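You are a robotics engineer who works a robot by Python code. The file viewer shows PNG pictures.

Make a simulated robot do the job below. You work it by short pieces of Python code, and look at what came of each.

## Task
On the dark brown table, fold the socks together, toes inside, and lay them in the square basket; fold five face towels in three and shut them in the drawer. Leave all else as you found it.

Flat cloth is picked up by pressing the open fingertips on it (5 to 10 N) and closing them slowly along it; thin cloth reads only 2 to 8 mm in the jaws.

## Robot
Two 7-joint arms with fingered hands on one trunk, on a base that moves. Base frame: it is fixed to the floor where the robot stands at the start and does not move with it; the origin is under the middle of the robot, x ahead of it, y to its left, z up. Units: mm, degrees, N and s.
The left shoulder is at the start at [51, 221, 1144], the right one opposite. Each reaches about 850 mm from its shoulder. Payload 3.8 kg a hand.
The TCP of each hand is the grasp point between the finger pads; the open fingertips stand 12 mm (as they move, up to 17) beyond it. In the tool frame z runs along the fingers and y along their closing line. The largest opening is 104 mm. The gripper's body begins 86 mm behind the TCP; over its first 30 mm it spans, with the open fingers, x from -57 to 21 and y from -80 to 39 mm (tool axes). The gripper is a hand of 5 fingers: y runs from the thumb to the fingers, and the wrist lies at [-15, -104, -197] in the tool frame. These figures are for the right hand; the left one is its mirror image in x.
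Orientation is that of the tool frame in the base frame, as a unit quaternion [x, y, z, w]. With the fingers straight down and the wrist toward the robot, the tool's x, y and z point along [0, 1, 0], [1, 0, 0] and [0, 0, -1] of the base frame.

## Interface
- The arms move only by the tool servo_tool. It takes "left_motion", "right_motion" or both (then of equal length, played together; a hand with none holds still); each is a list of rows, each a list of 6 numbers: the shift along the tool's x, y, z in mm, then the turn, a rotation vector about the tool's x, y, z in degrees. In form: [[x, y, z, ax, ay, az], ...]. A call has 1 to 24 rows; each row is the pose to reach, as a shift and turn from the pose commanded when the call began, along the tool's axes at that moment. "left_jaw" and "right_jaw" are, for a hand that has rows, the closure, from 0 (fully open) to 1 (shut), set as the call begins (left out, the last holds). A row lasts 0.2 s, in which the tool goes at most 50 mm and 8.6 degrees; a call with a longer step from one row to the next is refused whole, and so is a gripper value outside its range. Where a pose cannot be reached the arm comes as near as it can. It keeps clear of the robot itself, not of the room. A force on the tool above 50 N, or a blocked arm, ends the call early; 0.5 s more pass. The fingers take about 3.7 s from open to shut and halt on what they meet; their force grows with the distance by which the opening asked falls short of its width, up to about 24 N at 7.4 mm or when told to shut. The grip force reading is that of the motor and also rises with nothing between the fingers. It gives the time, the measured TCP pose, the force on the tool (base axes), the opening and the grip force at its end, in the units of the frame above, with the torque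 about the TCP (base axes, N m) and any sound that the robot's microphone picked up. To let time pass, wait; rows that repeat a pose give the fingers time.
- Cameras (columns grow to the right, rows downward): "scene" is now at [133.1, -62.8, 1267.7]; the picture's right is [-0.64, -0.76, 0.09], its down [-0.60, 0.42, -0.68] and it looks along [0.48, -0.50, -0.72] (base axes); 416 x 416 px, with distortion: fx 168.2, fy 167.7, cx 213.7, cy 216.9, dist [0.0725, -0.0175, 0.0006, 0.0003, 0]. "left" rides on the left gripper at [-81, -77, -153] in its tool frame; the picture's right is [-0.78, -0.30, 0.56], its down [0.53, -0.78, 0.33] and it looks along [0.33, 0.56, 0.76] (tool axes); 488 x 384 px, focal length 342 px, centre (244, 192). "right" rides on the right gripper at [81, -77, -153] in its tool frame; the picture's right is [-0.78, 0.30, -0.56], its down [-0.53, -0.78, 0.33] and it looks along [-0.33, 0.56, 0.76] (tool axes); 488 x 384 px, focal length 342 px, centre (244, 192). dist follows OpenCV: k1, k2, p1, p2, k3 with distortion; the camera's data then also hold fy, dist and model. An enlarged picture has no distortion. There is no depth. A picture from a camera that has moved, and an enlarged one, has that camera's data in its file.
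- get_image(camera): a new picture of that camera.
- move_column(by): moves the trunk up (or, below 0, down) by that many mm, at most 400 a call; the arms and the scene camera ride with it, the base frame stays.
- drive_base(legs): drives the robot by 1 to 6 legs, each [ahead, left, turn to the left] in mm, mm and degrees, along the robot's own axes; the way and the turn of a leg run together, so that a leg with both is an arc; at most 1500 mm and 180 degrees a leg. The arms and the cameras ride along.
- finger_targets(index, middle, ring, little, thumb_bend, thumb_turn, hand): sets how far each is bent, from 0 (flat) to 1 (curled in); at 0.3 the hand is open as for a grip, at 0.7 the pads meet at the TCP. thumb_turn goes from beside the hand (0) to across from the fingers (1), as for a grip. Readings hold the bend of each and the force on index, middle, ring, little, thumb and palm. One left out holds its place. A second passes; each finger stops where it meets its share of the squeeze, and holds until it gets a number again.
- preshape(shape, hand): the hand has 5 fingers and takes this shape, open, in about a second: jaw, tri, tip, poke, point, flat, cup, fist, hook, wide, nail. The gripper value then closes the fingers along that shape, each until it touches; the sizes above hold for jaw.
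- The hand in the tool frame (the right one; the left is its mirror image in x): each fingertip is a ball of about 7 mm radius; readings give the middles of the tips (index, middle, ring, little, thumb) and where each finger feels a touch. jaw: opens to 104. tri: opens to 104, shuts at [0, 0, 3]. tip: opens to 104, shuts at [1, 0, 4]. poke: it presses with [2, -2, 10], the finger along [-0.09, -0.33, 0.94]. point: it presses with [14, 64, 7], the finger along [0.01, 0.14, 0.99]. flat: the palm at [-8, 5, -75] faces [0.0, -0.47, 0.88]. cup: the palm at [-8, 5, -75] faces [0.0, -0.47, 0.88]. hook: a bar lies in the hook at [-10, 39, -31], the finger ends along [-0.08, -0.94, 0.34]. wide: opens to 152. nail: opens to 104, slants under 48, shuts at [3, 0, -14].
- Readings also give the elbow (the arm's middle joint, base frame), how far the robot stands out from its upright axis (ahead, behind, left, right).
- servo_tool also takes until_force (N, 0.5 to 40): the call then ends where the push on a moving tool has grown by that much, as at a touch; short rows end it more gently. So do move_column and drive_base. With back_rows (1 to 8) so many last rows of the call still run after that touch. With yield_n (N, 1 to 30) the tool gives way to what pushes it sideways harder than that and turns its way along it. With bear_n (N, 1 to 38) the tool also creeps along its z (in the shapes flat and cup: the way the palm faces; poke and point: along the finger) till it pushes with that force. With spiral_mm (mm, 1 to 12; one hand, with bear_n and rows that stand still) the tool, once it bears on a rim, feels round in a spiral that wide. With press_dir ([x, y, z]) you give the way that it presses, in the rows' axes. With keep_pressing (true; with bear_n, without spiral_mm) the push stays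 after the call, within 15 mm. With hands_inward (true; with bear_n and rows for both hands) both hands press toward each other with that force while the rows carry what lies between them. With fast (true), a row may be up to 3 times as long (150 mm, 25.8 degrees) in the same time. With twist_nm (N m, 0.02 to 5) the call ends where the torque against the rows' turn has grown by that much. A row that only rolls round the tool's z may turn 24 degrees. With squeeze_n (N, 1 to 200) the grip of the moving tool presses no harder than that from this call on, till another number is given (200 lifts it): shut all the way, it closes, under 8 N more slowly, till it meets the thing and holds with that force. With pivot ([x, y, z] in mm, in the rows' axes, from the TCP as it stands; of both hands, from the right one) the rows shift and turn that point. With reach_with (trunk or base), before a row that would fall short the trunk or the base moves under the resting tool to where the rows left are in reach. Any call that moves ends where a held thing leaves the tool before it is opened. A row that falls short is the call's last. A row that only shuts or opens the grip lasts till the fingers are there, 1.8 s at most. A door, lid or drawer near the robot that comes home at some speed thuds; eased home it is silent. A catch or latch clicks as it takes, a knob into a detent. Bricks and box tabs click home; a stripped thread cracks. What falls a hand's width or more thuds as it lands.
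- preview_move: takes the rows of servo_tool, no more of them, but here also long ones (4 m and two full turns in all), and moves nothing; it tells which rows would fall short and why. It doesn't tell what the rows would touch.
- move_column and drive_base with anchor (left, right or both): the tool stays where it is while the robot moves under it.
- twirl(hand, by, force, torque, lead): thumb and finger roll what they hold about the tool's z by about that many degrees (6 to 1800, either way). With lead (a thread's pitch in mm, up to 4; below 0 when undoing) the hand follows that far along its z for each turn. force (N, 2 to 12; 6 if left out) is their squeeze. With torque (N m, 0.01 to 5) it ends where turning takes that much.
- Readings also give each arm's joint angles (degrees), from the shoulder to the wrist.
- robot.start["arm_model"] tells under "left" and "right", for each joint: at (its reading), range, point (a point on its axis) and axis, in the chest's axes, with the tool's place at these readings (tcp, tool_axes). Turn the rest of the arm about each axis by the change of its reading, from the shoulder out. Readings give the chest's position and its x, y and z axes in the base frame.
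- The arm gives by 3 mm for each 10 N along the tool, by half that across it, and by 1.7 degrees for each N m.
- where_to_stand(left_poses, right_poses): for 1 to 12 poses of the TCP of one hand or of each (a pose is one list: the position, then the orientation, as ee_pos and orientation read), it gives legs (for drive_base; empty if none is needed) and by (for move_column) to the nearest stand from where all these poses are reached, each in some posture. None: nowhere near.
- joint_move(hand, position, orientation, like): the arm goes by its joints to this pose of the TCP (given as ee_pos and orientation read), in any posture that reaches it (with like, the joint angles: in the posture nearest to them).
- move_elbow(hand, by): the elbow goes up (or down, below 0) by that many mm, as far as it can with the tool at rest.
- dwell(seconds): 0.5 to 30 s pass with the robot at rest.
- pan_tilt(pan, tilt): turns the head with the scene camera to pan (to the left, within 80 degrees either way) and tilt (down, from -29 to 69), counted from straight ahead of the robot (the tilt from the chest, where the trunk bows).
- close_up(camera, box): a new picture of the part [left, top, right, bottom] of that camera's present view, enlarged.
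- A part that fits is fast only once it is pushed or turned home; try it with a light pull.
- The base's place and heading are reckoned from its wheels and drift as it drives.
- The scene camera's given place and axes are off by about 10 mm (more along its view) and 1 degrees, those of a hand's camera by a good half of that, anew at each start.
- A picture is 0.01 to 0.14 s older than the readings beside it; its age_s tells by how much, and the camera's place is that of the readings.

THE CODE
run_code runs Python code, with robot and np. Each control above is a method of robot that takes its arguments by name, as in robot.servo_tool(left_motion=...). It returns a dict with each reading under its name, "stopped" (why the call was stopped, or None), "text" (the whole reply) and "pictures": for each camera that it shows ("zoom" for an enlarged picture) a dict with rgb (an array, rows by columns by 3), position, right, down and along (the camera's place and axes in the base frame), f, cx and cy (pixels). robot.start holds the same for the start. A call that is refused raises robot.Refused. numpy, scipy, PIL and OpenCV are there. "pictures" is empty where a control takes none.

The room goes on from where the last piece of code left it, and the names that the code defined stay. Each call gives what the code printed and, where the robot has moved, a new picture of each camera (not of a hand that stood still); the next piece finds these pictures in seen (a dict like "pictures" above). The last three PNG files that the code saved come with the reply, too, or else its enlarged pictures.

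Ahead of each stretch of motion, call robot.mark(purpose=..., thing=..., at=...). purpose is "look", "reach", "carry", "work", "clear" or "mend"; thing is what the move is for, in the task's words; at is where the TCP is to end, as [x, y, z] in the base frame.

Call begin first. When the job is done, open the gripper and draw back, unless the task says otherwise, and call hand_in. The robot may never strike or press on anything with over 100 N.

Request:
begin()

```text
The code runs in /workdir/runs/start0.
time: 0.0
left_ee_pos: [358.2, -59.5, 909.5]
left_orientation: [0.708, 0.706, -0.004, 0.001]
left_contact_force: [0.0, 0.0, 0.0]
left_torque: [0.0, 0.0, 0.0]
left_finger_gap: 103.8
left_finger_force: 0.1
left_shape: jaw
left_bend: [0.3, 0.3, 0.3, 0.3, 0.3, 0.97]
left_finger forces: [0.1, 0.0, 0.1, 0.1, 0.0, 0.0]
left_fingertips: [[-5.7, 58.6, 2.9], [11.7, 59.0, 4.7], [28.1, 60.7, 0.3], [43.2, 56.8, -18.6], [0.1, -59.0, 2.5]]
left_joint angles: [20.6, -9.5, -52.3, 126.1, -27.2, -114.7, 36.3]
left_elbow: [130.1, 150.1, 870.9]
right_ee_pos: [305.1, -442.3, 834.6]
right_orientation: [0.703, 0.711, -0.001, 0.001]
right_contact_force: [0.0, 0.0, 0.0]
right_torque: [0.0, 0.0, 0.0]
right_finger_gap: 103.8
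right_finger_force: 0.1
right_shape: jaw
right_bend: [0.3, 0.3, 0.3, 0.3, 0.3, 0.97]
right_finger forces: [0.0, 0.0, 0.0, 0.1, 0.0, 0.0]
right_fingertips: [[5.9, 57.8, 3.1], [-11.4, 59.6, 4.4], [-28.0, 58.9, 0.7], [-42.6, 56.9, -18.7], [-0.6, -59.3, 2.0]]
right_joint angles: [-50.7, 37.6, 53.1, 133.3, 63.5, -58.2, -3.7]
right_elbow: [-125.9, -418.1, 1016.9]
trunk travel left (down, up): [-223.0, 234.0]
robot x, y, heading: [-2.5, 1.3, -0.0]
stands out: [440.0, 320.0, 290.0, 510.0]
chest position: [11.8, -0.0, 1149.9]
chest axes: [[0.9896, 0.0, -0.1437], [0.0, 1.0, 0.0001], [0.1437, -0.0001, 0.9896]]
head pan, tilt: [-40.5, 40.3]
at 0 s; pictures: scene, right, left
```

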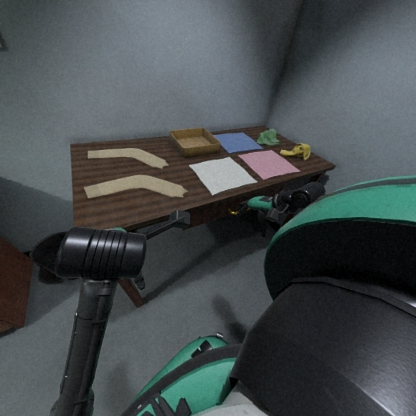

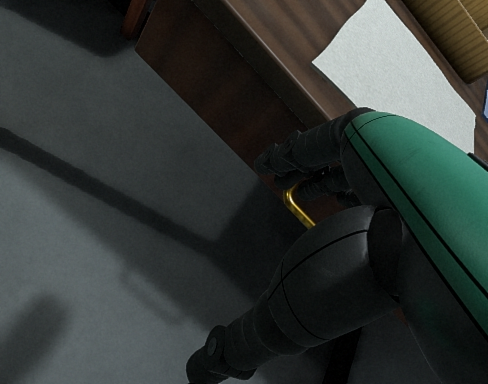

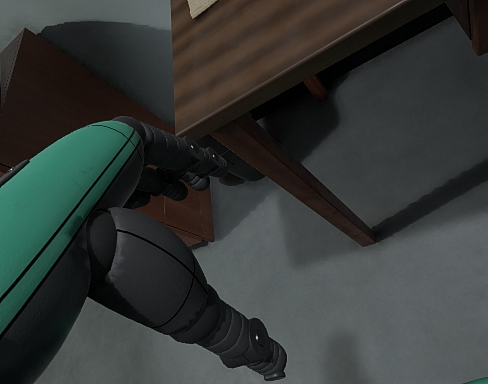

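```python
import json
print(robot.start.keys())
for k,v in robot.start.items():
    if k not in('pictures','text'): print(k, v)
for c,p in robot.start['pictures'].items():
    print(c,{k:v for k,v in p.items() if k!='rgb'})
r=robot.close_up(camera='scene',box=[60,100,210,250])
r=robot.close_up(camera='scene',box=[160,100,340,250])
print(r['text'])
print({k:v for k,v in r['pictures']['zoom'].items() if k!='rgb'}, r['pictures']['zoom']['rgb'].shape)
```

```text
dict_keys(['stopped', 'text', 'time', 'left_ee_pos', 'left_orientation', 'left_contact_force', 'left_torque', 'left_finger_gap', 'left_finger_force', 'left_shape', 'left_bend', 'left_finger forces', 'left_fingertips', 'left_joint angles', 'left_elbow', 'right_ee_pos', 'right_orientation', 'right_contact_force', 'right_torque', 'right_finger_gap', 'right_finger_force', 'right_shape', 'right_bend', 'right_finger forces', 'right_fingertips', 'right_joint angles', 'right_elbow', 'trunk travel left (down, up)', 'robot x, y, heading', 'stands out', 'chest position', 'chest axes', 'head pan, tilt', 'pictures', 'arm_model'])
stopped None
time 0.0
left_ee_pos [358.2, -59.5, 909.5]
left_orientation [0.708, 0.706, -0.004, 0.001]
left_contact_force [0.0, 0.0, 0.0]
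left_torque [0.0, 0.0, 0.0]
left_finger_gap 103.8
left_finger_force 0.1
left_shape jaw
left_bend [0.3, 0.3, 0.3, 0.3, 0.3, 0.97]
left_finger forces [0.1, 0.0, 0.1, 0.1, 0.0, 0.0]
left_fingertips [[-5.7, 58.6, 2.9], [11.7, 59.0, 4.7], [28.1, 60.7, 0.3], [43.2, 56.8, -18.6], [0.1, -59.0, 2.5]]
left_joint angles [20.6, -9.5, -52.3, 126.1, -27.2, -114.7, 36.3]
left_elbow [130.1, 150.1, 870.9]
right_ee_pos [305.1, -442.3, 834.6]
right_orientation [0.703, 0.711, -0.001, 0.001]
right_contact_force [0.0, 0.0, 0.0]
right_torque [0.0, 0.0, 0.0]
right_finger_gap 103.8
right_finger_force 0.1
right_shape jaw
right_bend [0.3, 0.3, 0.3, 0.3, 0.3, 0.97]
right_finger forces [0.0, 0.0, 0.0, 0.1, 0.0, 0.0]
right_fingertips [[5.9, 57.8, 3.1], [-11.4, 59.6, 4.4], [-28.0, 58.9, 0.7], [-42.6, 56.9, -18.7], [-0.6, -59.3, 2.0]]
right_joint angles [-50.7, 37.6, 53.1, 133.3, 63.5, -58.2, -3.7]
right_elbow [-125.9, -418.1, 1016.9]
trunk travel left (down, up) [-223.0, 234.0]
robot x, y, heading [-2.5, 1.3, -0.0]
stands out [440.0, 320.0, 290.0, 510.0]
chest position [11.8, -0.0, 1149.9]
chest axes [[0.9896, 0.0, -0.1437], [0.0, 1.0, 0.0001], [0.1437, -0.0001, 0.9896]]
head pan, tilt [-40.5, 40.3]
arm_model {'left': {'at': [20.63, -9.53, -52.32, 126.14, -27.17, -114.69, 36.32], 'range': [[-66.0, 170.0], [-23.0, 147.0], [-147.0, 147.0], [2.0, 144.0], [-164.0, 164.0], [-115.0, 115.0], [-172.0, 172.0]], 'point': [[39.9, 152.2, 0.2], [39.9, 221.3, 0.2], [70.3, 206.7, -80.6], [156.9, 149.8, -259.3], [197.4, 76.3, -189.7], [246.4, -42.5, -7.4], [285.4, -42.9, -46.2]], 'axis': [[0.0, -1.0, 0.0001], [0.9359, 0.0, 0.3523], [-0.3475, 0.1658, 0.9229], [-0.7763, -0.6028, -0.184], [-0.2198, 0.5325, -0.8174], [-0.421, -0.8076, -0.413], [-0.7078, 0.0077, 0.7064]], 'slides': [False, False, False, False, False, False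, False], 'tcp': [377.4, -59.3, -187.9], 'tool_axes': [[0.0032, 1.0, -0.0077], [0.9901, -0.0021, 0.1402], [0.1401, -0.0081, -0.9901]]}, 'right': {'at': [-50.69, 37.57, 53.09, 133.27, 63.45, -58.19, -3.65], 'range': [[-66.0, 170.0], [-23.0, 147.0], [-147.0, 147.0], [2.0, 144.0], [-164.0, 164.0], [-115.0, 115.0], [-172.0, 172.0]], 'point': [[39.8, -151.9, 0.3], [39.8, -220.9, 0.3], [-13.9, -274.4, -43.7], [-116.8, -417.8, -151.0], [-12.6, -448.3, -140.7], [204.1, -458.0, -89.2], [243.2, -457.7, -128.0]], 'axis': [[0.0, -1.0, 0.0001], [-0.6336, 0.0001, 0.7737], [-0.6132, -0.6098, -0.5021], [-0.2233, -0.4759, 0.8507], [0.972, -0.0434, 0.2308], [-0.0346, -0.9985, -0.0423], [0.7098, 0.0052, -0.7044]], 'slides': [False, False, False, False, False, False, False], 'tcp': [335.6, -442.2, -269.6], 'tool_axes': [[-0.0104, 0.9999, -0.003], [0.9897, 0.0107, 0.1429], [0.1429, -0.0015, -0.9897]]}}
scene {'position': array([ 133.1,  -62.8, 1267.7]), 'right': array([-0.6432, -0.76  ,  0.0933]), 'down': array([-0.596 ,  0.4205, -0.684 ]), 'along': array([ 0.4806, -0.4956, -0.7235]), 'f': 168.2, 'cx': 213.7, 'cy': 216.9, 'fy': 167.7, 'dist': array([ 0.0725, -0.0175,  0.0006,  0.0003,  0.    ]), 'model': 'radial', 'age_s': 0.031}
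right {'position': array([ 227.8, -361.1,  986.9]), 'right': array([ 0.3047, -0.7726,  0.5569]), 'down': array([-0.7708, -0.5435, -0.3322]), 'along': array([ 0.5594, -0.3281, -0.7612]), 'f': 342.1, 'cx': 244.0, 'cy': 192.0, 'age_s': 0.037}
left {'position': array([ 282.1, -139.8, 1062.5]), 'right': array([-0.2989, -0.7795, -0.5504]), 'down': array([-0.7768,  0.5337, -0.3341]), 'along': array([ 0.5542,  0.3278, -0.7651]), 'f': 342.1, 'cx': 244.0, 'cy': 192.0, 'age_s': 0.044}
2.38 times; it has an f, cx and cy of its own
{'position': array([ 133.1,  -62.8, 1267.7]), 'right': array([-0.6432, -0.76  ,  0.0933]), 'down': array([-0.596 ,  0.4205, -0.684 ]), 'along': array([ 0.4806, -0.4956, -0.7235]), 'f': 399.7, 'cx': 126.2, 'cy': 303.9, 'age_s': 0.031} (416, 416, 3)
at 0 s; pictures: 002_zoom.png, 003_zoom.png
```

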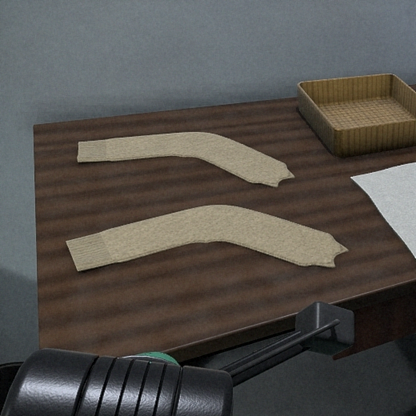

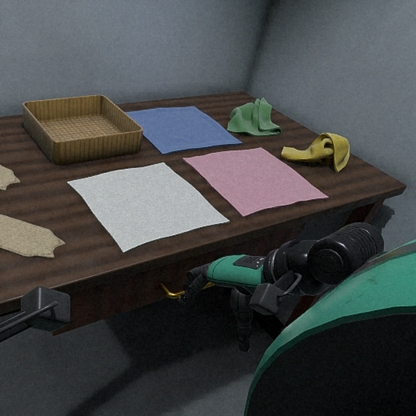

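```python
import cv2
from PIL import Image
from scipy.spatial.transform import Rotation as R
def ray(p,u,v):
    if 'dist' in p and p.get('dist') is not None:
        K=np.array([[p['f'],0,p['cx']],[0,p.get('fy',p['f']),p['cy']],[0,0,1.]])
        x,y=cv2.undistortPointsIter(np.array([[[u,v]]],float),K,np.array(p['dist'],float),None,None,(3,100,1e-9))[0,0]
    else:
        x=(u-p['cx'])/p['f'];y=(v-p['cy'])/p['f']
    d=x*np.array(p['right'])+y*np.array(p['down'])+np.array(p['along'])
    return np.array(p['position'],float),d/np.linalg.norm(d)
def onz(p,u,v,z):
    o,d=ray(p,u,v); return o+d*(z-o[2])/d[2]
def proj(p,P):
    P=np.atleast_2d(np.array(P,float))-p['position']
    x=P@p['right'];y=P@p['down'];z=P@p['along']
    x=x/z;y=y/z
    if 'dist' in p and p.get('dist') is not None:
        k1,k2,p1,p2,k3=p['dist'];r2=x*x+y*y
        s=1+k1*r2+k2*r2**2+k3*r2**3
        x,y=x*s+2*p1*x*y+p2*(r2+2*x*x),y*s+p1*(r2+2*y*y)+2*p2*x*y
    return np.stack([p['f']*x+p['cx'],p.get('fy',p['f'])*y+p['cy']],-1)
def tri(*obs):
    A=np.zeros((3,3));b=np.zeros(3);rs=[]
    for p,u,v in obs:
        o,d=ray(p,u,v);M=np.eye(3)-np.outer(d,d);A+=M;b+=M@o;rs.append((o,M))
    X=np.linalg.solve(A,b)
    return X,[float(np.linalg.norm(M@(X-o))) for o,M in rs]
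def save(img,name,s=1):
    im=Image.fromarray(np.asarray(img).astype(np.uint8))
    if s!=1: im=im.resize((int(im.width*s),int(im.height*s)),Image.LANCZOS)
    im.save(name)
np.set_printoptions(precision=1,suppress=True)
S0=robot.start['pictures']
z1=robot.close_up(camera='scene',box=[245,115,325,195])['pictures']['zoom']
z2=robot.close_up(camera='scene',box=[180,140,270,230])['pictures']['zoom']
z3=robot.close_up(camera='scene',box=[60,150,200,290])['pictures']['zoom']
save(z1['rgb'],'a.png',2);save(z2['rgb'],'b.png',2);save(z3['rgb'],'c.png',2)
```

```text
at 0 s; pictures: a.png, b.png, c.png
```

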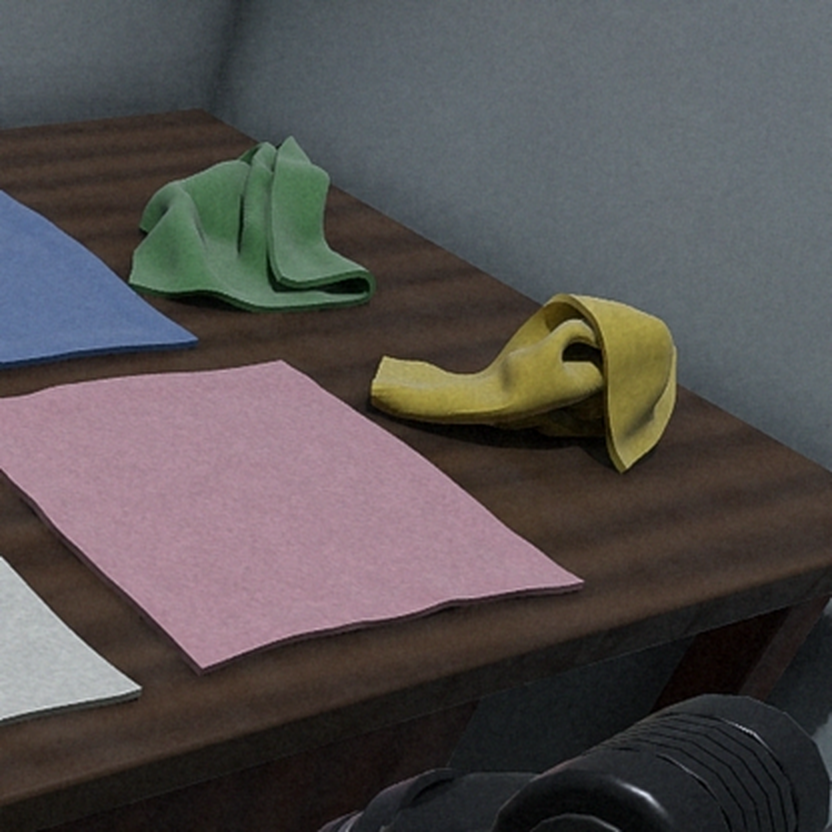

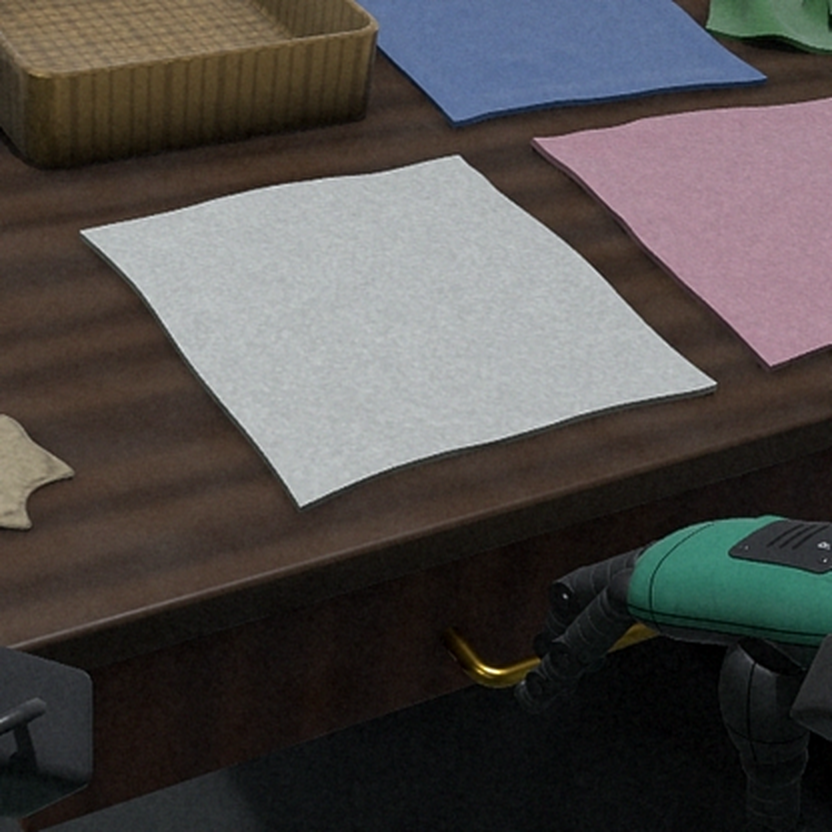

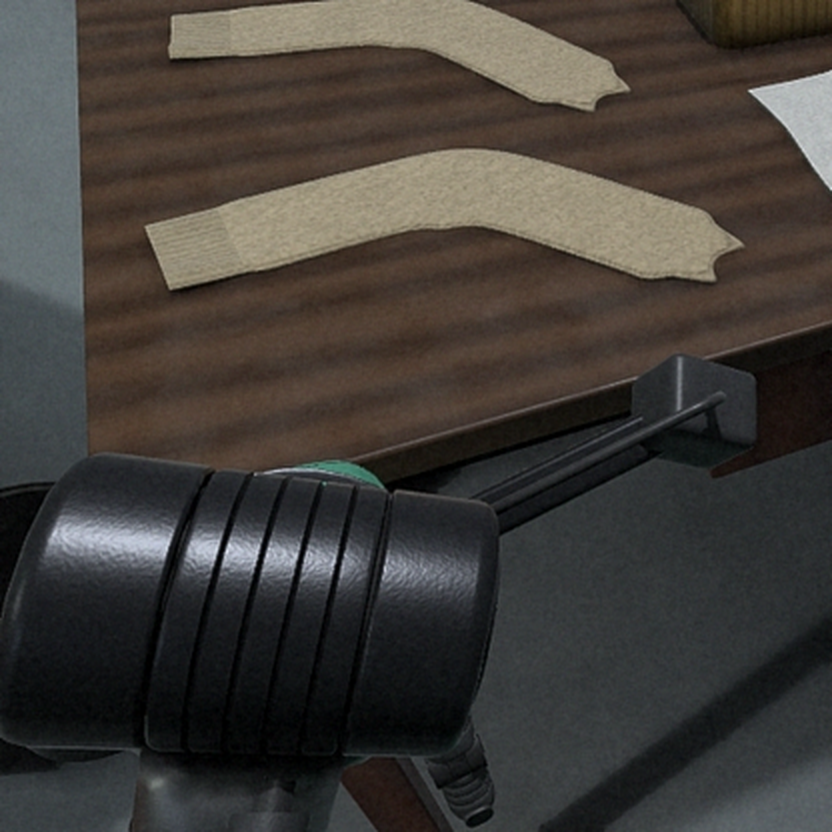

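```python
zr=robot.close_up(camera='right',box=[244,0,488,192])['pictures']['zoom']
zl=robot.close_up(camera='left',box=[130,0,374,192])['pictures']['zoom']
save(zr['rgb'],'a.png',2);save(zl['rgb'],'b.png',2)
print(tri((z2,301/2,506/2),(S0['right'],312,62)))
```

```text
(array([ 538.5, -455.1,  809.1]), [0.6734953761220702, 0.6734953761218655])
at 0 s; pictures: a.png, b.png
```

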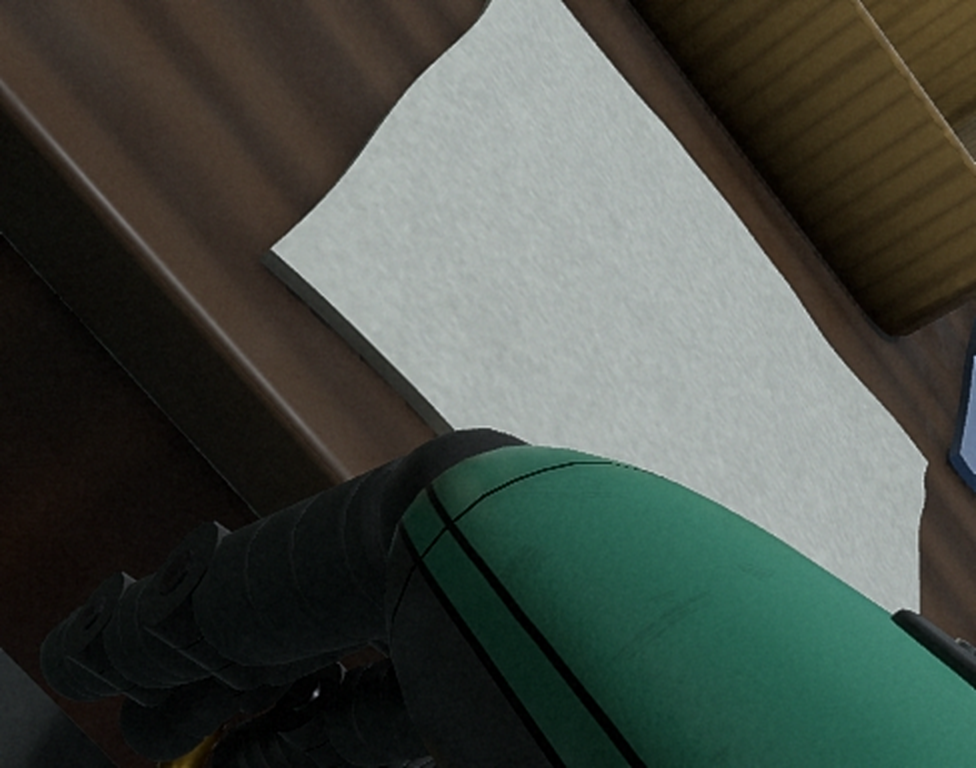

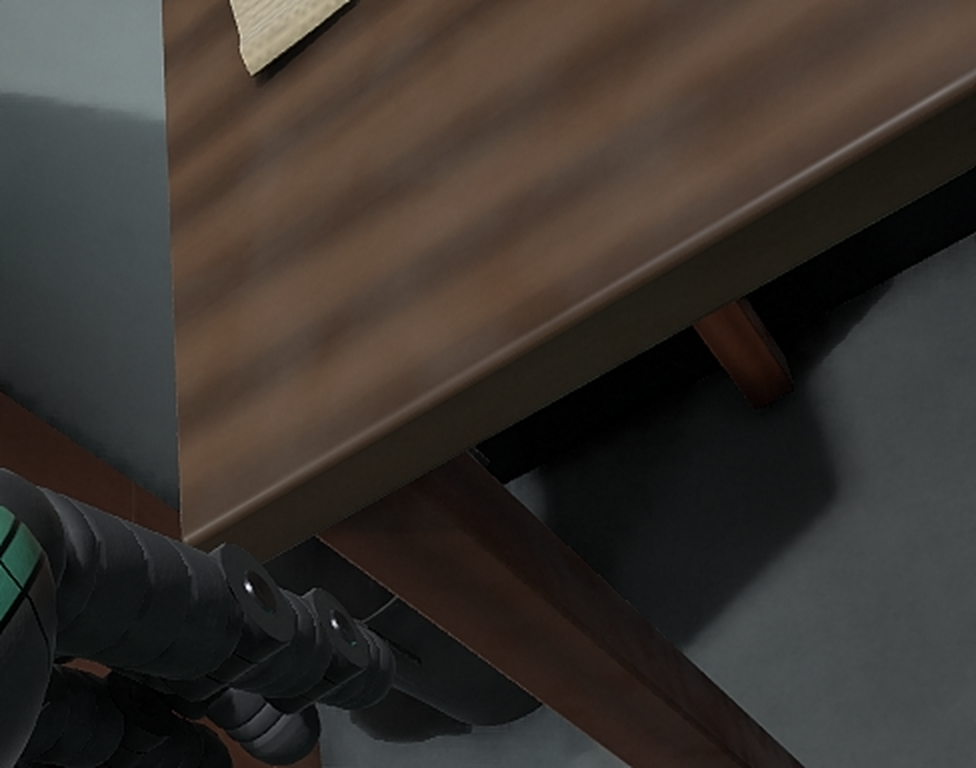

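```python
print(tri((z2,301/2,506/2),(zr,271/2,248/2)))
print(tri((z2,460/2,155/2),(zr,928/2,464/2)))
print(tri((z3,170/2,290/2),(zl,252/2,76/2)))
def topview(p,z,x0,x1,y0,y1,s=1.0,grid=100):
    # image: up = +x, right = -y
    xs=np.arange(x1,x0,-1/s);ys=np.arange(y1,y0,-1/s)
    X,Y=np.meshgrid(xs,ys,indexing='ij')
    P=np.stack([X.ravel(),Y.ravel(),np.full(X.size,z)],-1)
    uv=proj(p,P).astype(np.float32).reshape(X.shape+(2,))
    zz=((P-p['position'])@p['along']).reshape(X.shape)
    uv[zz<=1]=-100
    img=cv2.remap(np.ascontiguousarray(p['rgb']),uv[...,0],uv[...,1],cv2.INTER_CUBIC)
    return img
def addgrid(img,x0,x1,y0,y1,s=1.0,grid=100):
    img=img.copy();ov=img.copy()
    for x in range(int(np.ceil(x0/grid)*grid),int(x1)+1,grid):
        r=int(round((x1-x)*s));cv2.line(ov,(0,r),(img.shape[1],r),(0,255,255),1)
    for y in range(int(np.ceil(y0/grid)*grid),int(y1)+1,grid):
        c=int(round((y1-y)*s));cv2.line(ov,(c,0),(c,img.shape[0]),(0,255,255),1)
    img=cv2.addWeighted(img,.7,ov,.3,0)
    for x in range(int(np.ceil(x0/grid)*grid),int(x1)+1,grid):
        r=int(round((x1-x)*s));cv2.putText(img,str(x),(2,r-2),0,.4,(255,255,0),1)
    for y in range(int(np.ceil(y0/grid)*grid),int(y1)+1,grid):
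        c=int(round((y1-y)*s));cv2.putText(img,str(y),(c+2,12),0,.4,(255,255,0),1)
    return img
za=robot.close_up(camera='scene',box=[60,100,210,250])['pictures']['zoom']
zb=robot.close_up(camera='scene',box=[160,90,340,270])['pictures']['zoom']
B=(350,1350,-1600,200)
a=topview(za,806,*B,s=.8);b=topview(zb,806,*B,s=.8)
m=(b.sum(-1)>0)[...,None]
save(addgrid(np.where(m,b,a),*B,s=.8),'a.png')
```

```text
(array([ 538.4, -455. ,  809. ]), [0.7938782537619881, 0.7938782537619368])
(array([ 738.1, -754.8,  816.1]), [4.531562033434343, 4.531562033434197])
(array([771.2, -56.1, 811.2]), [2.8305251151613637, 2.8305251151615507])
at 0 s; pictures: a.png
```

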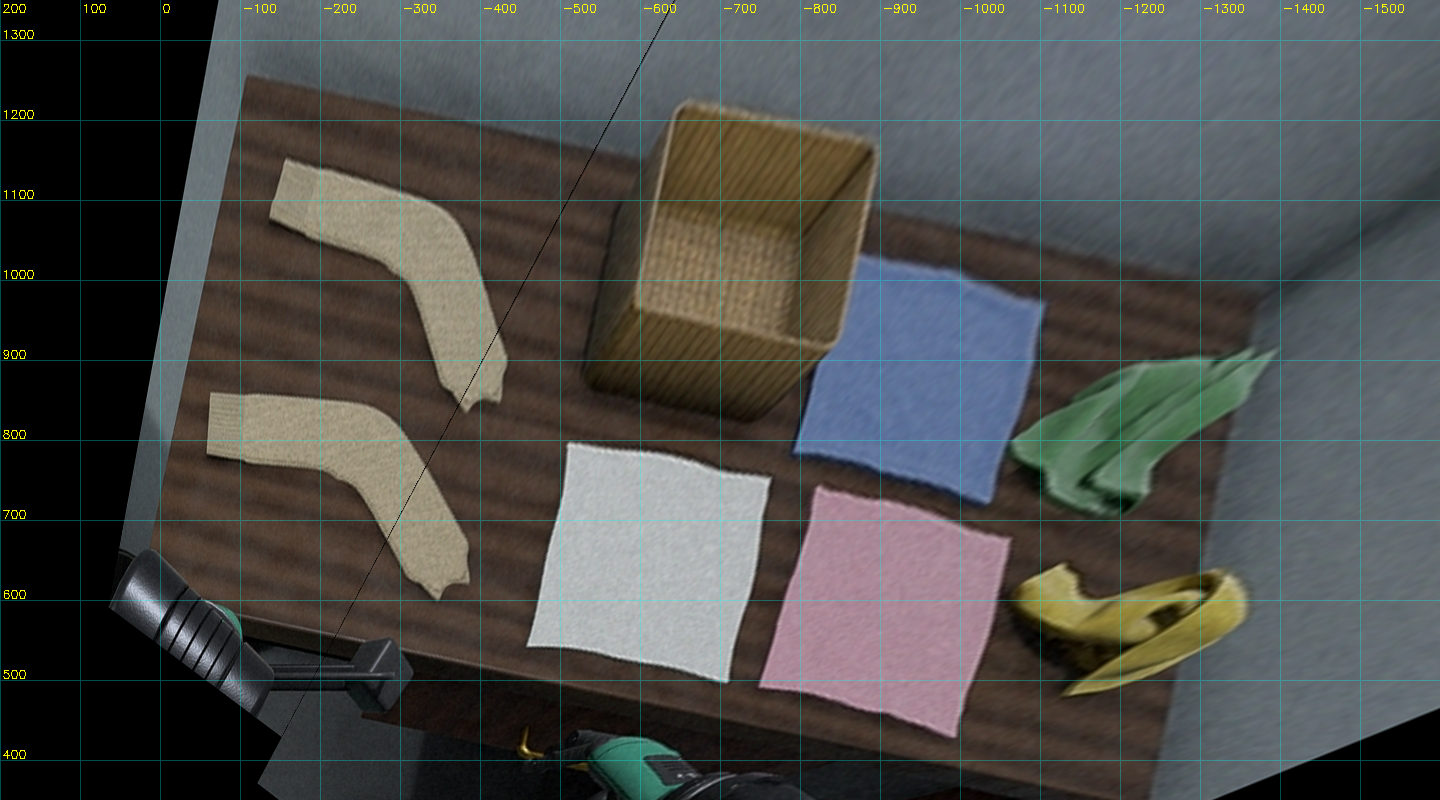

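```python
ZT=805
# table edge points
pl=[onz(zl,u/2,v/2,ZT) for u,v in [(185,541),(500,353),(960,82)]]
print('left cam edge',pl, 'left side',onz(zl,163/2,5/2,ZT))
pr=[onz(zr,u/2,v/2,ZT) for u,v in [(2,88),(335,462)]]
print('right cam edge',pr)
print('scene corners',onz(za,34,124,ZT))
print('leg foot (left cam)',onz(S0['left'],368,244,0), 'scene',onz(S0['scene'],138,306,0))
print('rear leg',onz(zl,775/2,400/2,0))
print('handle',tri((z2,490/2,678/2),(S0['right'],288,196)),)
print('drawer corner',tri((z3,714/2,476/2),(S0['right'],136,46)))
def Q(yaw=0,tilt=0):
    R0=R.from_matrix(np.array([[0,1,0],[1,0,0],[0,0,-1.]]).T)
    return (R.from_euler('z',yaw,degrees=True)*R.from_euler('y',-tilt,degrees=True)*R0)
q=list(Q(-11.5).as_quat())
print(robot.where_to_stand(left_poses=[[1100,-180,810]+q,[820,-90,810]+q],right_poses=[[900,-390,810]+q,[660,-340,810]+q,[960,-650,900]+q])['text'])
print(robot.where_to_stand(left_poses=[[1100,-180,810]+q],right_poses=[[900,-390,810]+q])['text'])
zc=robot.close_up(camera='scene',box=[100,280,260,416])['pictures']['zoom']
zd=robot.close_up(camera='scene',box=[160,170,330,280])['pictures']['zoom']
save(zc['rgb'],'a.png',2);save(np.clip((zd['rgb']/255.)**.55*255,0,255),'b.png',2);save(np.clip((S0['right']['rgb']/255.)**.55*255,0,255),'c.png',2)
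```

```text
left cam edge [array([600.3,  28.9, 805. ]), array([576.9, -86.6, 805. ]), array([ 550.3, -212.8,  805. ])] left side [869.4 -29.7 805. ]
right cam edge [array([ 515.9, -379.2,  805. ]), array([ 494.2, -491.8,  805. ])]
scene corners [1260.  -110.2  805. ]
leg foot (left cam) [625.1  -7.6   0. ] scene [648.9  -2.1   0. ]
rear leg [1199.  -136.4    0. ]
handle (array([ 473.4, -542. ,  698.9]), [0.7674439906489137, 0.7674439906488133])
drawer corner (array([ 542.4, -303.8,  674.8]), [2.8012982501801393, 2.801298250180202])
legs: None
by: None
legs: [[300.0, -150.0, 0.0], [0.0, 0.0, -30.0]]
by: -200.0
at 0 s; pictures: scene, a.png, b.png, c.png
```

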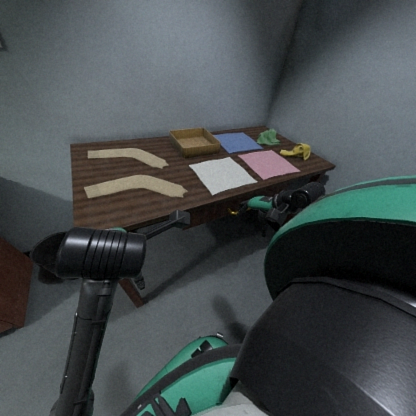

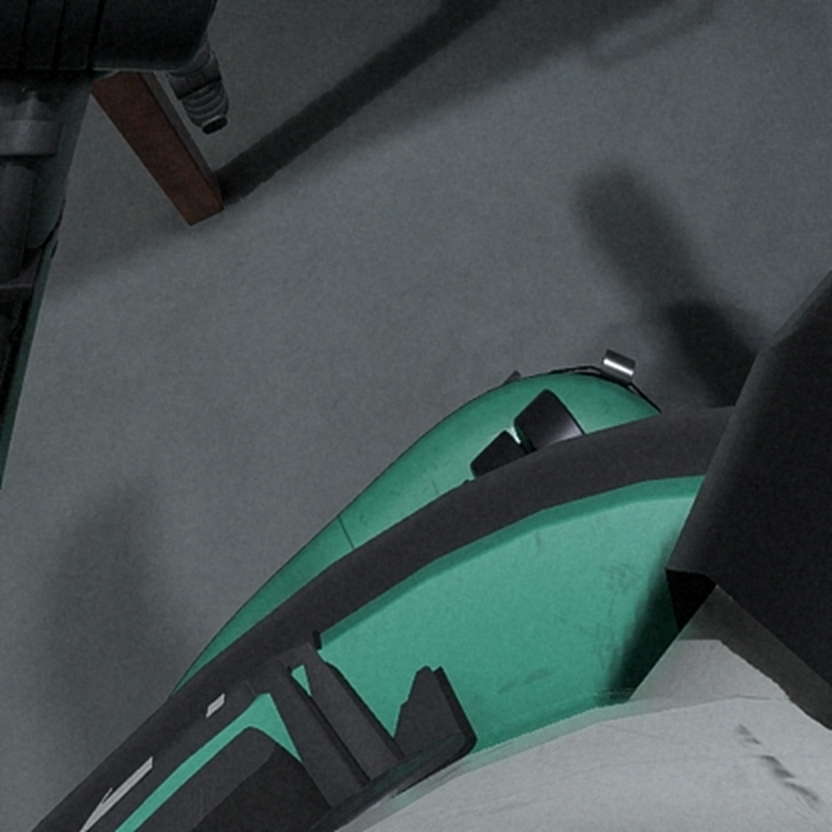

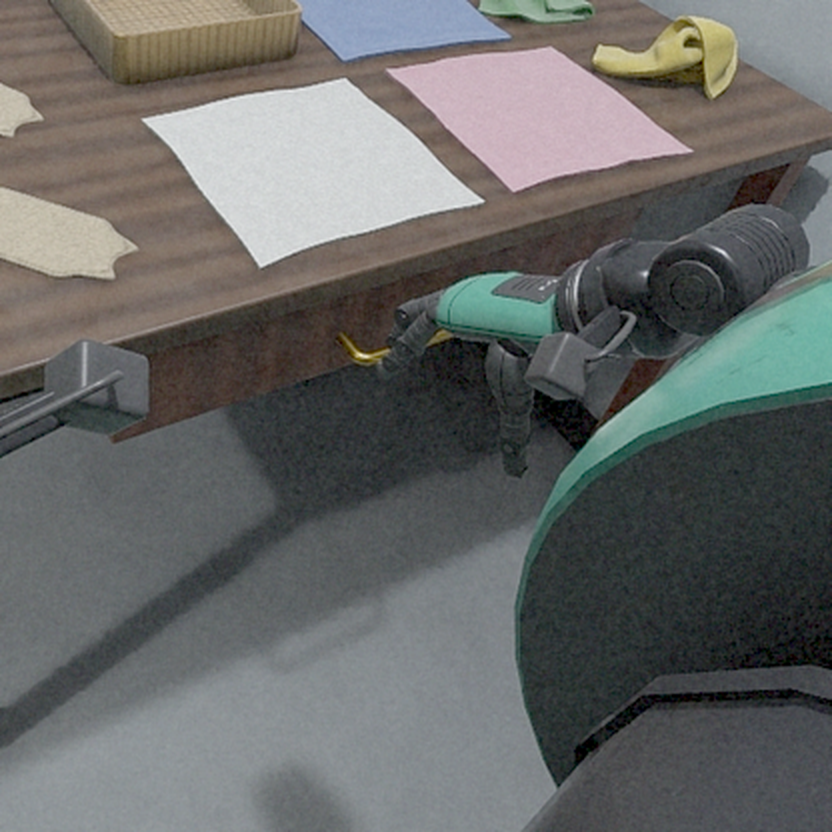

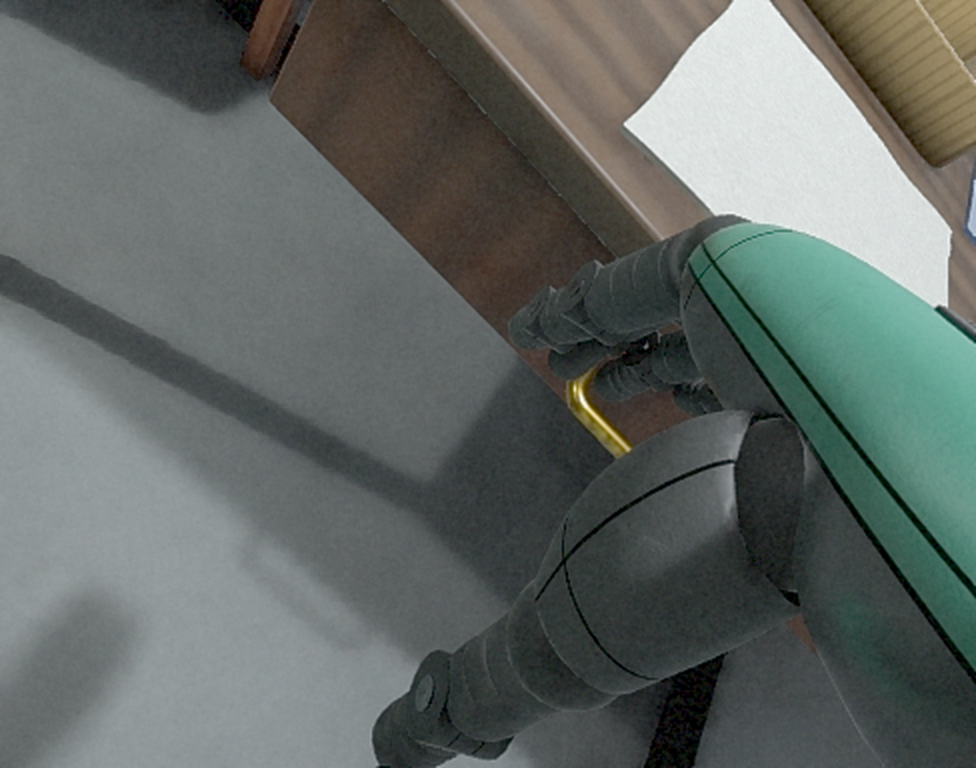

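```python
from scipy.spatial.transform import Slerp
HD=-11.5
C0=np.array([600.3,28.9,0.])
RT=R.from_euler('z',HD,degrees=True)
def T2B(p): return RT.apply(np.array(p,float))+C0
def B2T(p): return RT.inv().apply(np.array(p,float)-C0)
ST=dict(robot.start)
def upd(r):
    for k,v in r.items():
        if k not in('pictures',): ST[k]=v
    return r
def pose(h): return np.array(ST[h+'_ee_pos'],float),R.from_quat(ST[h+'_orientation'])
R0=R.from_matrix(np.array([[0,1,0],[1,0,0],[0,0,-1.]]).T)
def QT(yaw=0,pitch=0,roll=0):
    # yaw relative to the table; pitch>0: fingers lean forward (tips away from wrist); roll about the hand's forward axis
    return RT*R.from_euler('z',yaw,degrees=True)*R.from_euler('y',-pitch,degrees=True)*R.from_euler('x',roll,degrees=True)*R0
def rows_from(p0,r0,poses):
    out=[]
    for p,r in poses:
        out.append([float(x) for x in np.r_[r0.inv().apply(np.array(p)-p0),np.degrees((r0.inv()*r).as_rotvec())]])
    return out
from scipy.interpolate import PchipInterpolator
def sample(wps,n,ease=True,tk=None):
    P=np.array([w[0] for w in wps],float);Rs=R.concatenate([w[1] for w in wps])
    if tk is None:
        d=[max(np.linalg.norm(P[i+1]-P[i])/50,np.degrees((Rs[i].inv()*Rs[i+1]).magnitude())/8.6,1e-3) for i in range(len(P)-1)]
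        tk=np.r_[0,np.cumsum(d)]/sum(d)
    t=np.arange(1,n+1)/n
    if ease: t=0.55*t+0.45*(0.5-0.5*np.cos(np.pi*t))
    t=np.clip(t,0,1)
    PP=PchipInterpolator(tk,P)(t) if len(P)>2 else P[0]+np.outer(t,P[1]-P[0])
    RR=Slerp(tk,Rs)(np.clip(t,tk[0],tk[-1]))
    return [(PP[i],RR[i]) for i in range(n)]
def okrows(p0,r0,ps,vmax,wmax):
    for p,r in ps:
        if np.linalg.norm(p-p0)>vmax or np.degrees((r0.inv()*r).magnitude())>wmax: return False
        p0,r0=p,r
    return True
def plan(left=None,right=None,vmax=46,wmax=8.2,n=None,ease=True,tk=None):
    W={h:[pose(h)]+[(np.array(p,float),r) for p,r in w] for h,w in(('left',left),('right',right)) if w}
    for m in range(n or 1,200):
        S={h:sample(w,m,ease,tk) for h,w in W.items()}
        if all(okrows(*W[h][0],S[h],vmax,wmax) for h in W): return S
def show(r,hs=('left','right')):
    print('t',r.get('time'),'stopped',r.get('stopped'))
    for h in hs:
        if h+'_ee_pos' in r:
            print(' ',h,'T',B2T(r[h+'_ee_pos']),'F',r[h+'_contact_force'],'gap',r[h+'_finger_gap'],'gf',r[h+'_finger_force'],'ff',r[h+'_finger forces'],'elb',B2T(r[h+'_elbow']),'q',r[h+'_joint angles'])
    for k in r:
        if 'sound' in k or 'short' in k or 'heard' in k: print(k,r[k])
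def run(S,hold=0,**kw):
    n=len(next(iter(S.values())))
    S={h:s+[s[-1]]*hold for h,s in S.items()};n+=hold
    i=0
    while i<n:
        m=min(24,n-i)
        a={h+'_motion':rows_from(*pose(h),s[i:i+m]) for h,s in S.items()}
        r=upd(robot.servo_tool(**a,**kw));i+=m
        if r['stopped']: break
    return r
def go(left=None,right=None,vmax=46,wmax=8.2,n=None,ease=True,tk=None,hold=0,**kw):
    r=run(plan(left,right,vmax,wmax,n,ease,tk),hold,**kw);show(r,[h for h,w in(('left',left),('right',right)) if w]);return r
def prev(left=None,right=None):
    a={h+'_motion':rows_from(*pose(h),w) for h,w in(('left',left),('right',right)) if w}
    r=robot.preview_move(**a);print(r['text']);return r
print('base front',onz(S0['scene'],220,335,300),onz(S0['scene'],220,335,200))
print('leg',B2T([625,-8,0]),'robot',B2T([-2.5,1.3,0]))
prev(left=[([370,290,960],Q(-10))],right=[([370,-290,960],Q(10))])
for nm,p in dict(cuffN=[820,-60],heelN=[800,-245],toeN=[615,-365],cuffF=[1115,-147],heelF=[1040,-340],toeF=[845,-402],bask1=[870,-530],bask2=[825,-735],handle=[473,-542],drawer=[542,-304],rfar=[985,-1375]).items(): print(nm,B2T(p+[805]))
```

```text
base front [ 174.1 -255.1  300. ] [ 178.4 -275.   200. ]
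leg [ 31.6 -31.2   0. ] robot [-585.2 -147.2    0. ]
left hand would fall short: row 1 (row 1: joint 4, 6 at its end (1 is at the shoulder); short by 231.0 mm and 6.0 degrees; the last pose is in reach with the trunk moved by 50.0 mm; with reach_with the robot looks for a place from which the rows are in reach)
right hand would fall short: row 1 (row 1: joint 4 at its end (1 is at the shoulder); short by 78.0 mm and 3.0 degrees; the last pose is in reach with the trunk moved by 50.0 mm; with reach_with the robot looks for a place from which the rows are in reach)
left fingertips at the last pose, as now bent (base frame): [[426.0, 274.0, 957.0], [430.0, 291.0, 956.0], [434.0, 307.0, 960.0], [433.0, 323.0, 979.0], [312.0, 300.0, 958.0]]
right fingertips at the last pose, as now bent (base frame): [[426.0, -274.0, 957.0], [430.0, -291.0, 956.0], [433.0, -308.0, 960.0], [434.0, -323.0, 979.0], [312.0, -300.0, 958.0]]
cuffN [233.  -43.3 805. ]
heelN [ 250.3 -228.6  805. ]
toeN [  92.9 -383.1  805. ]
cuffF [539.4 -69.8 805. ]
heelF [ 504.4 -273.8  805. ]
toeF [ 325.7 -373.5  805. ]
bask1 [ 375.7 -493.9  805. ]
bask2 [ 372.5 -703.8  805. ]
handle [ -10.9 -584.8  805. ]
drawer [   9.2 -337.8  805. ]
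rfar [  656.9 -1299.    805. ]
at 0 s; pictures: scene
```

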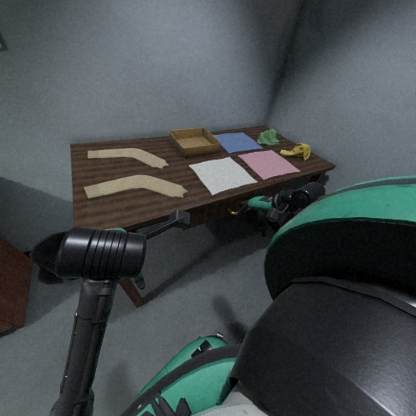

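```python
AM=robot.start['arm_model']
def fk(h,q):
    m=AM[h];Rm=np.eye(3);t=np.zeros(3);pts=[];axs=[]
    for i in range(7):
        a=np.array(m['axis'][i]);a=a/np.linalg.norm(a);p=np.array(m['point'][i])
        pts.append(Rm@p+t);axs.append(Rm@a)
        Ri=R.from_rotvec(a*np.radians(q[i]-m['at'][i])).as_matrix()
        t=t+Rm@(p-Ri@p);Rm=Rm@Ri
    return Rm@np.array(m['tcp'])+t,Rm@np.array(m['tool_axes']).T,np.array(pts),np.array(axs)
def chest():
    return np.array(ST['chest position'],float),np.array(ST['chest axes'],float).T
def ik(h,P,Rr,q0=None,ch=None,it=60):
    c,A=ch or chest();p=A.T@(np.array(P)-c);Rt=A.T@Rr.as_matrix()
    q=np.array(q0 if q0 is not None else ST[h+'_joint angles'],float);rg=np.array(AM[h]['range'])
    for k in range(it):
        x,Rx,pts,axs=fk(h,q)
        e=np.r_[p-x,200*R.from_matrix(Rt@Rx.T).as_rotvec()]
        if np.linalg.norm(e)<.5:break
        J=np.vstack([np.cross(axs,x-pts).T,200*axs.T])
        w=np.ones(7)
        for _ in range(3):
            Jw=J*w;dq=np.degrees(w*(Jw.T@np.linalg.solve(Jw@Jw.T+100*np.eye(6),e)))
            bad=((q>=rg[:,1]-2)&(dq>0))|((q<=rg[:,0]+2)&(dq<0))
            if not bad.any():break
            w[bad]=0
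        dq*=min(1,12/max(abs(dq).max(),1e-6));q=np.clip(q+dq,rg[:,0]+1.5,rg[:,1]-1.5)
    return q,np.linalg.norm(e),A@pts[3]+c
for h in('left','right'):
    x,Rx,pts,axs=fk(h,ST[h+'_joint angles']);c,A=chest();print(A@x+c,A@pts[3]+c, Rx.T@(pts[5]-x),Rx.T@(pts[6]-x))
seedR=[[10,30,10,100,0,-60,0],[-30,50,40,120,60,-50,0],[30,60,50,60,40,-30,0]]
def reach(h,P,Rr,ch=None):
    best=1e9
    for s in seedR:
        s=np.array(s,float)
        if h=='left': s=s*[1,1,1,1,1,1,1]
        q,e,el=ik(h,P,Rr,s,ch,40);best=min(best,e)
        if e<2:return True
    return False
c,A=chest()
for yaw in(-45,0,45,90):
    print('yaw',yaw)
    for x in range(850,249,-50):
        print(x,''.join('#' if reach('right',[x,y,820],Q(yaw)) else '.' for y in range(300,-701,-100)))
```

```text
[358.3 -58.9 909.2] [129.7 150.  870.7] [  15.  -104.4 -197.2] [  15.   -71.3 -153.3]
[ 305.2 -441.9  835. ] [-125.4 -417.9 1017.3] [ -15.  -104.5 -197.3] [ -15.   -71.4 -153.3]
yaw -45
850 ...........
800 ...........
750 ...........
700 ....#####..
650 ...#######.
600 ...#######.
550 ..#########
500 ..#########
450 ...########
400 ...########
350 ...###.####
300 ..###...###
250 ..##....###
yaw 0
850 ...........
800 ...........
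750 ....###....
700 ...#####...
650 ..#######..
600 ..########.
550 .#########.
500 .##########
450 .##########
400 .##########
350 .####..####
300 .###...####
250 .###....###
yaw 45
850 ...........
800 ...........
750 ...........
700 ...####....
650 ..######...
600 .########..
550 .########..
500 .#########.
450 ##########.
400 ##########.
350 ###########
300 ####..#####
250 ###....####
yaw 90
850 ...........
800 ...........
750 ...........
700 ...........
650 ...........
600 ..#####....
550 .#######...
500 .########..
450 #########..
400 ##########.
350 ##########.
300 ##########.
250 ####.#####.
at 0 s; pictures: none, as the robot has not moved
```

```python
for x in(740,770,800,830,860,900):
    a=rows_from(*pose('right'),[([x,-230,820],Q(0))])
    t=robot.preview_move(right_motion=a)['text'].split('\n')[0];print(x,t)
    w=robot.where_to_stand(right_poses=[[x,-230,820]+list(Q(0).as_quat())]);print('   ',w.get('legs'),w.get('by'))
```

```text
740 every row is in reach
    [[75.0, 0.0, 0.0]] -100.0
770 right hand would fall short: row 1 (row 1: the arm is stretched; short by 6.0 mm and 0.0 degrees; the last pose is in reach with the trunk moved by -100.0 mm; with reach_with the robot looks for a place from which the rows are in reach)
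    [[75.0, 0.0, 0.0]] -100.0
800 right hand would fall short: row 1 (row 1: the arm is stretched; short by 39.0 mm and 0.0 degrees; the last pose is in reach with the trunk moved by -200.0 mm; with reach_with the robot looks for a place from which the rows are in reach)
    [[75.0, 0.0, 0.0]] -200.0
830 right hand would fall short: row 1 (row 1: the arm is stretched; short by 72.0 mm and 0.0 degrees; the last pose is in reach with the trunk moved by -150.0 mm; with reach_with the robot looks for a place from which the rows are in reach)
    [[150.0, 0.0, 0.0]] -100.0
860 right hand would fall short: row 1 (row 1: the arm is stretched; short by 104.0 mm and 0.0 degrees; no clear posture reaches the last pose from here; it does with the base 100.0 mm ahead and 0.0 to the left and the trunk moved by -150.0; with reach_with the robot looks for a place from which the rows are in reach)
    [[225.0, 0.0, 0.0]] 0.0
900 right hand would fall short: row 1 (row 1: the arm is stretched; short by 147.0 mm and 0.0 degrees; no clear posture reaches the last pose from here; it does with the base 200.0 mm ahead and 0.0 to the left; with reach_with the robot looks for a place from which the rows are in reach)
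    [[225.0, 0.0, 0.0]] -100.0
at 0 s; pictures: scene
```

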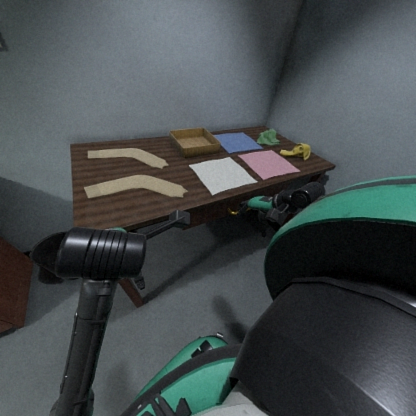

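```python
S=plan(left=[([470,130,925],Q(-5)),([470,400,930],Q(-10))],right=[([400,-430,900],Q(5)),([470,-350,930],Q(10))])
print(len(S['left']))
r=robot.preview_move(**{h+'_motion':rows_from(*pose(h),s) for h,s in S.items()});print(r['text']);print(r.keys())
for u,v in[(175,690),(250,600),(340,510),(480,390),(600,352)]:
    print(onz(zc,u/2,v/2,800),onz(zc,u/2,v/2,300))
```

```text
13
every row is in reach
left fingertips at the last pose, as now bent (base frame): [[526.0, 384.0, 927.0], [530.0, 401.0, 926.0], [534.0, 417.0, 930.0], [533.0, 433.0, 949.0], [412.0, 410.0, 928.0]]
right fingertips at the last pose, as now bent (base frame): [[526.0, -334.0, 927.0], [530.0, -351.0, 926.0], [533.0, -368.0, 930.0], [534.0, -383.0, 949.0], [412.0, -360.0, 928.0]]
dict_keys(['stopped', 'text', 'every row is in reach', 'left fingertips at the last pose, as now bent (base frame)', 'right fingertips at the last pose, as now bent (base frame)', 'pictures'])
[181.7  29.4 800. ] [233.6 127.9 300. ]
[186.3  -0.7 800. ] [243.2  65.6 300. ]
[187.8 -38.8 800. ] [246.3 -13.  300. ]
[ 184.6 -103.5  800. ] [ 239.7 -147.   300. ]
[ 162.4 -152.2  800. ] [ 193.7 -247.8  300. ]
at 0 s; pictures: scene
```

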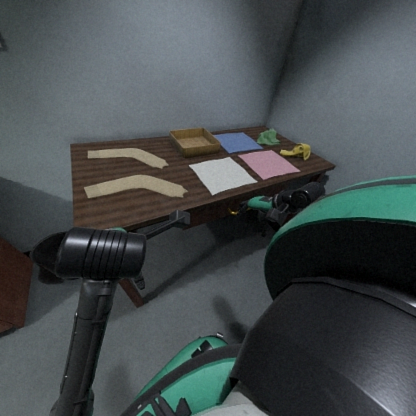

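```python
robot.mark(purpose='reach',thing='socks',at=[470,400,930])
r=run(S,left_jaw=0.55,right_jaw=0.55);show(r)
print(r['left_fingertips'],r['right_fingertips'],r['stands out'],r['chest position'])
robot.mark(purpose='look',thing='socks',at=r['right_ee_pos'])
r=upd(robot.pan_tilt(pan=0,tilt=42));print(r['text'])
```

```text
t 3.2 stopped None
  left T [-201.9  337.1  929.4] F [0.1, 0.3, 0.1] gap 45.5 gf 0.0 ff [0.0, 0.0, 0.0, 0.0, 0.0, 0.0] elb [-566.3  283.9  935. ] q [14.6, 40.8, 22.0, 115.3, 51.8, -92.6, -6.3]
  right T [ -52.1 -397.7  929.9] F [0.1, 0.1, 0.0] gap 45.2 gf 0.1 ff [0.1, 0.0, 0.0, 0.0, 0.1, 0.1] elb [-413.3 -637.3 1123.9] q [-25.3, 85.4, 32.5, 121.0, 73.0, -56.4, 22.5]
[[-6.2, 30.4, 3.7], [10.8, 30.3, 4.1], [27.0, 30.8, 0.3], [42.0, 33.4, -11.8], [-0.1, -31.1, 3.6]] [[6.1, 30.0, 4.1], [-11.7, 31.6, 4.5], [-26.9, 31.2, 0.0], [-41.8, 33.0, -11.6], [0.3, -30.9, 3.5]] [540.0, 320.0, 490.0, 580.0] [11.9, -0.0, 1149.7]
time: 4.7
left_ee_pos: [469.9, 400.1, 929.7]
left_orientation: [0.766, 0.643, -0.002, 0.002]
left_contact_force: [0.0, 0.2, 0.0]
left_torque: [-0.02, -0.02, -0.01]
left_finger_gap: 45.5
left_finger_force: 0.0
left_shape: jaw
left_bend: [0.52, 0.52, 0.52, 0.52, 0.53, 1.0]
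left_finger forces: [0.1, 0.0, 0.0, 0.0, 0.0, 0.0]
left_fingertips: [[-6.2, 30.4, 3.7], [10.8, 30.3, 4.1], [27.0, 30.8, 0.3], [42.0, 33.4, -11.8], [-0.1, -31.1, 3.6]]
left_joint angles: [14.8, 40.8, 21.9, 115.2, 51.7, -92.6, -6.3]
left_elbow: [102.9, 419.9, 935.1]
right_ee_pos: [470.0, -350.3, 930.1]
right_orientation: [0.644, 0.765, 0.0, -0.002]
right_contact_force: [0.1, -0.1, 0.0]
right_torque: [0.01, 0.01, 0.01]
right_finger_gap: 45.2
right_finger_force: 0.0
right_shape: jaw
right_bend: [0.52, 0.52, 0.52, 0.52, 0.53, 1.0]
right_finger forces: [0.1, 0.0, 0.0, 0.0, 0.0, 0.0]
right_fingertips: [[6.1, 30.0, 4.1], [-11.7, 31.6, 4.5], [-26.9, 31.2, 0.0], [-41.8, 33.0, -11.6], [0.3, -30.9, 3.5]]
right_joint angles: [-25.3, 85.3, 32.6, 121.0, 73.0, -56.4, 22.5]
right_elbow: [68.2, -513.2, 1123.9]
trunk travel left (down, up): [-223.0, 234.0]
robot x, y, heading: [-2.5, 1.3, -0.0]
stands out: [540.0, 320.0, 490.0, 580.0]
chest position: [11.9, 0.2, 1149.7]
chest axes: [[0.9896, 0.0, -0.144], [0.0, 1.0, 0.0], [0.144, 0.0, 0.9896]]
head pan, tilt: [0.1, 42.0]
at 5 s; pictures: scene, right, left
```

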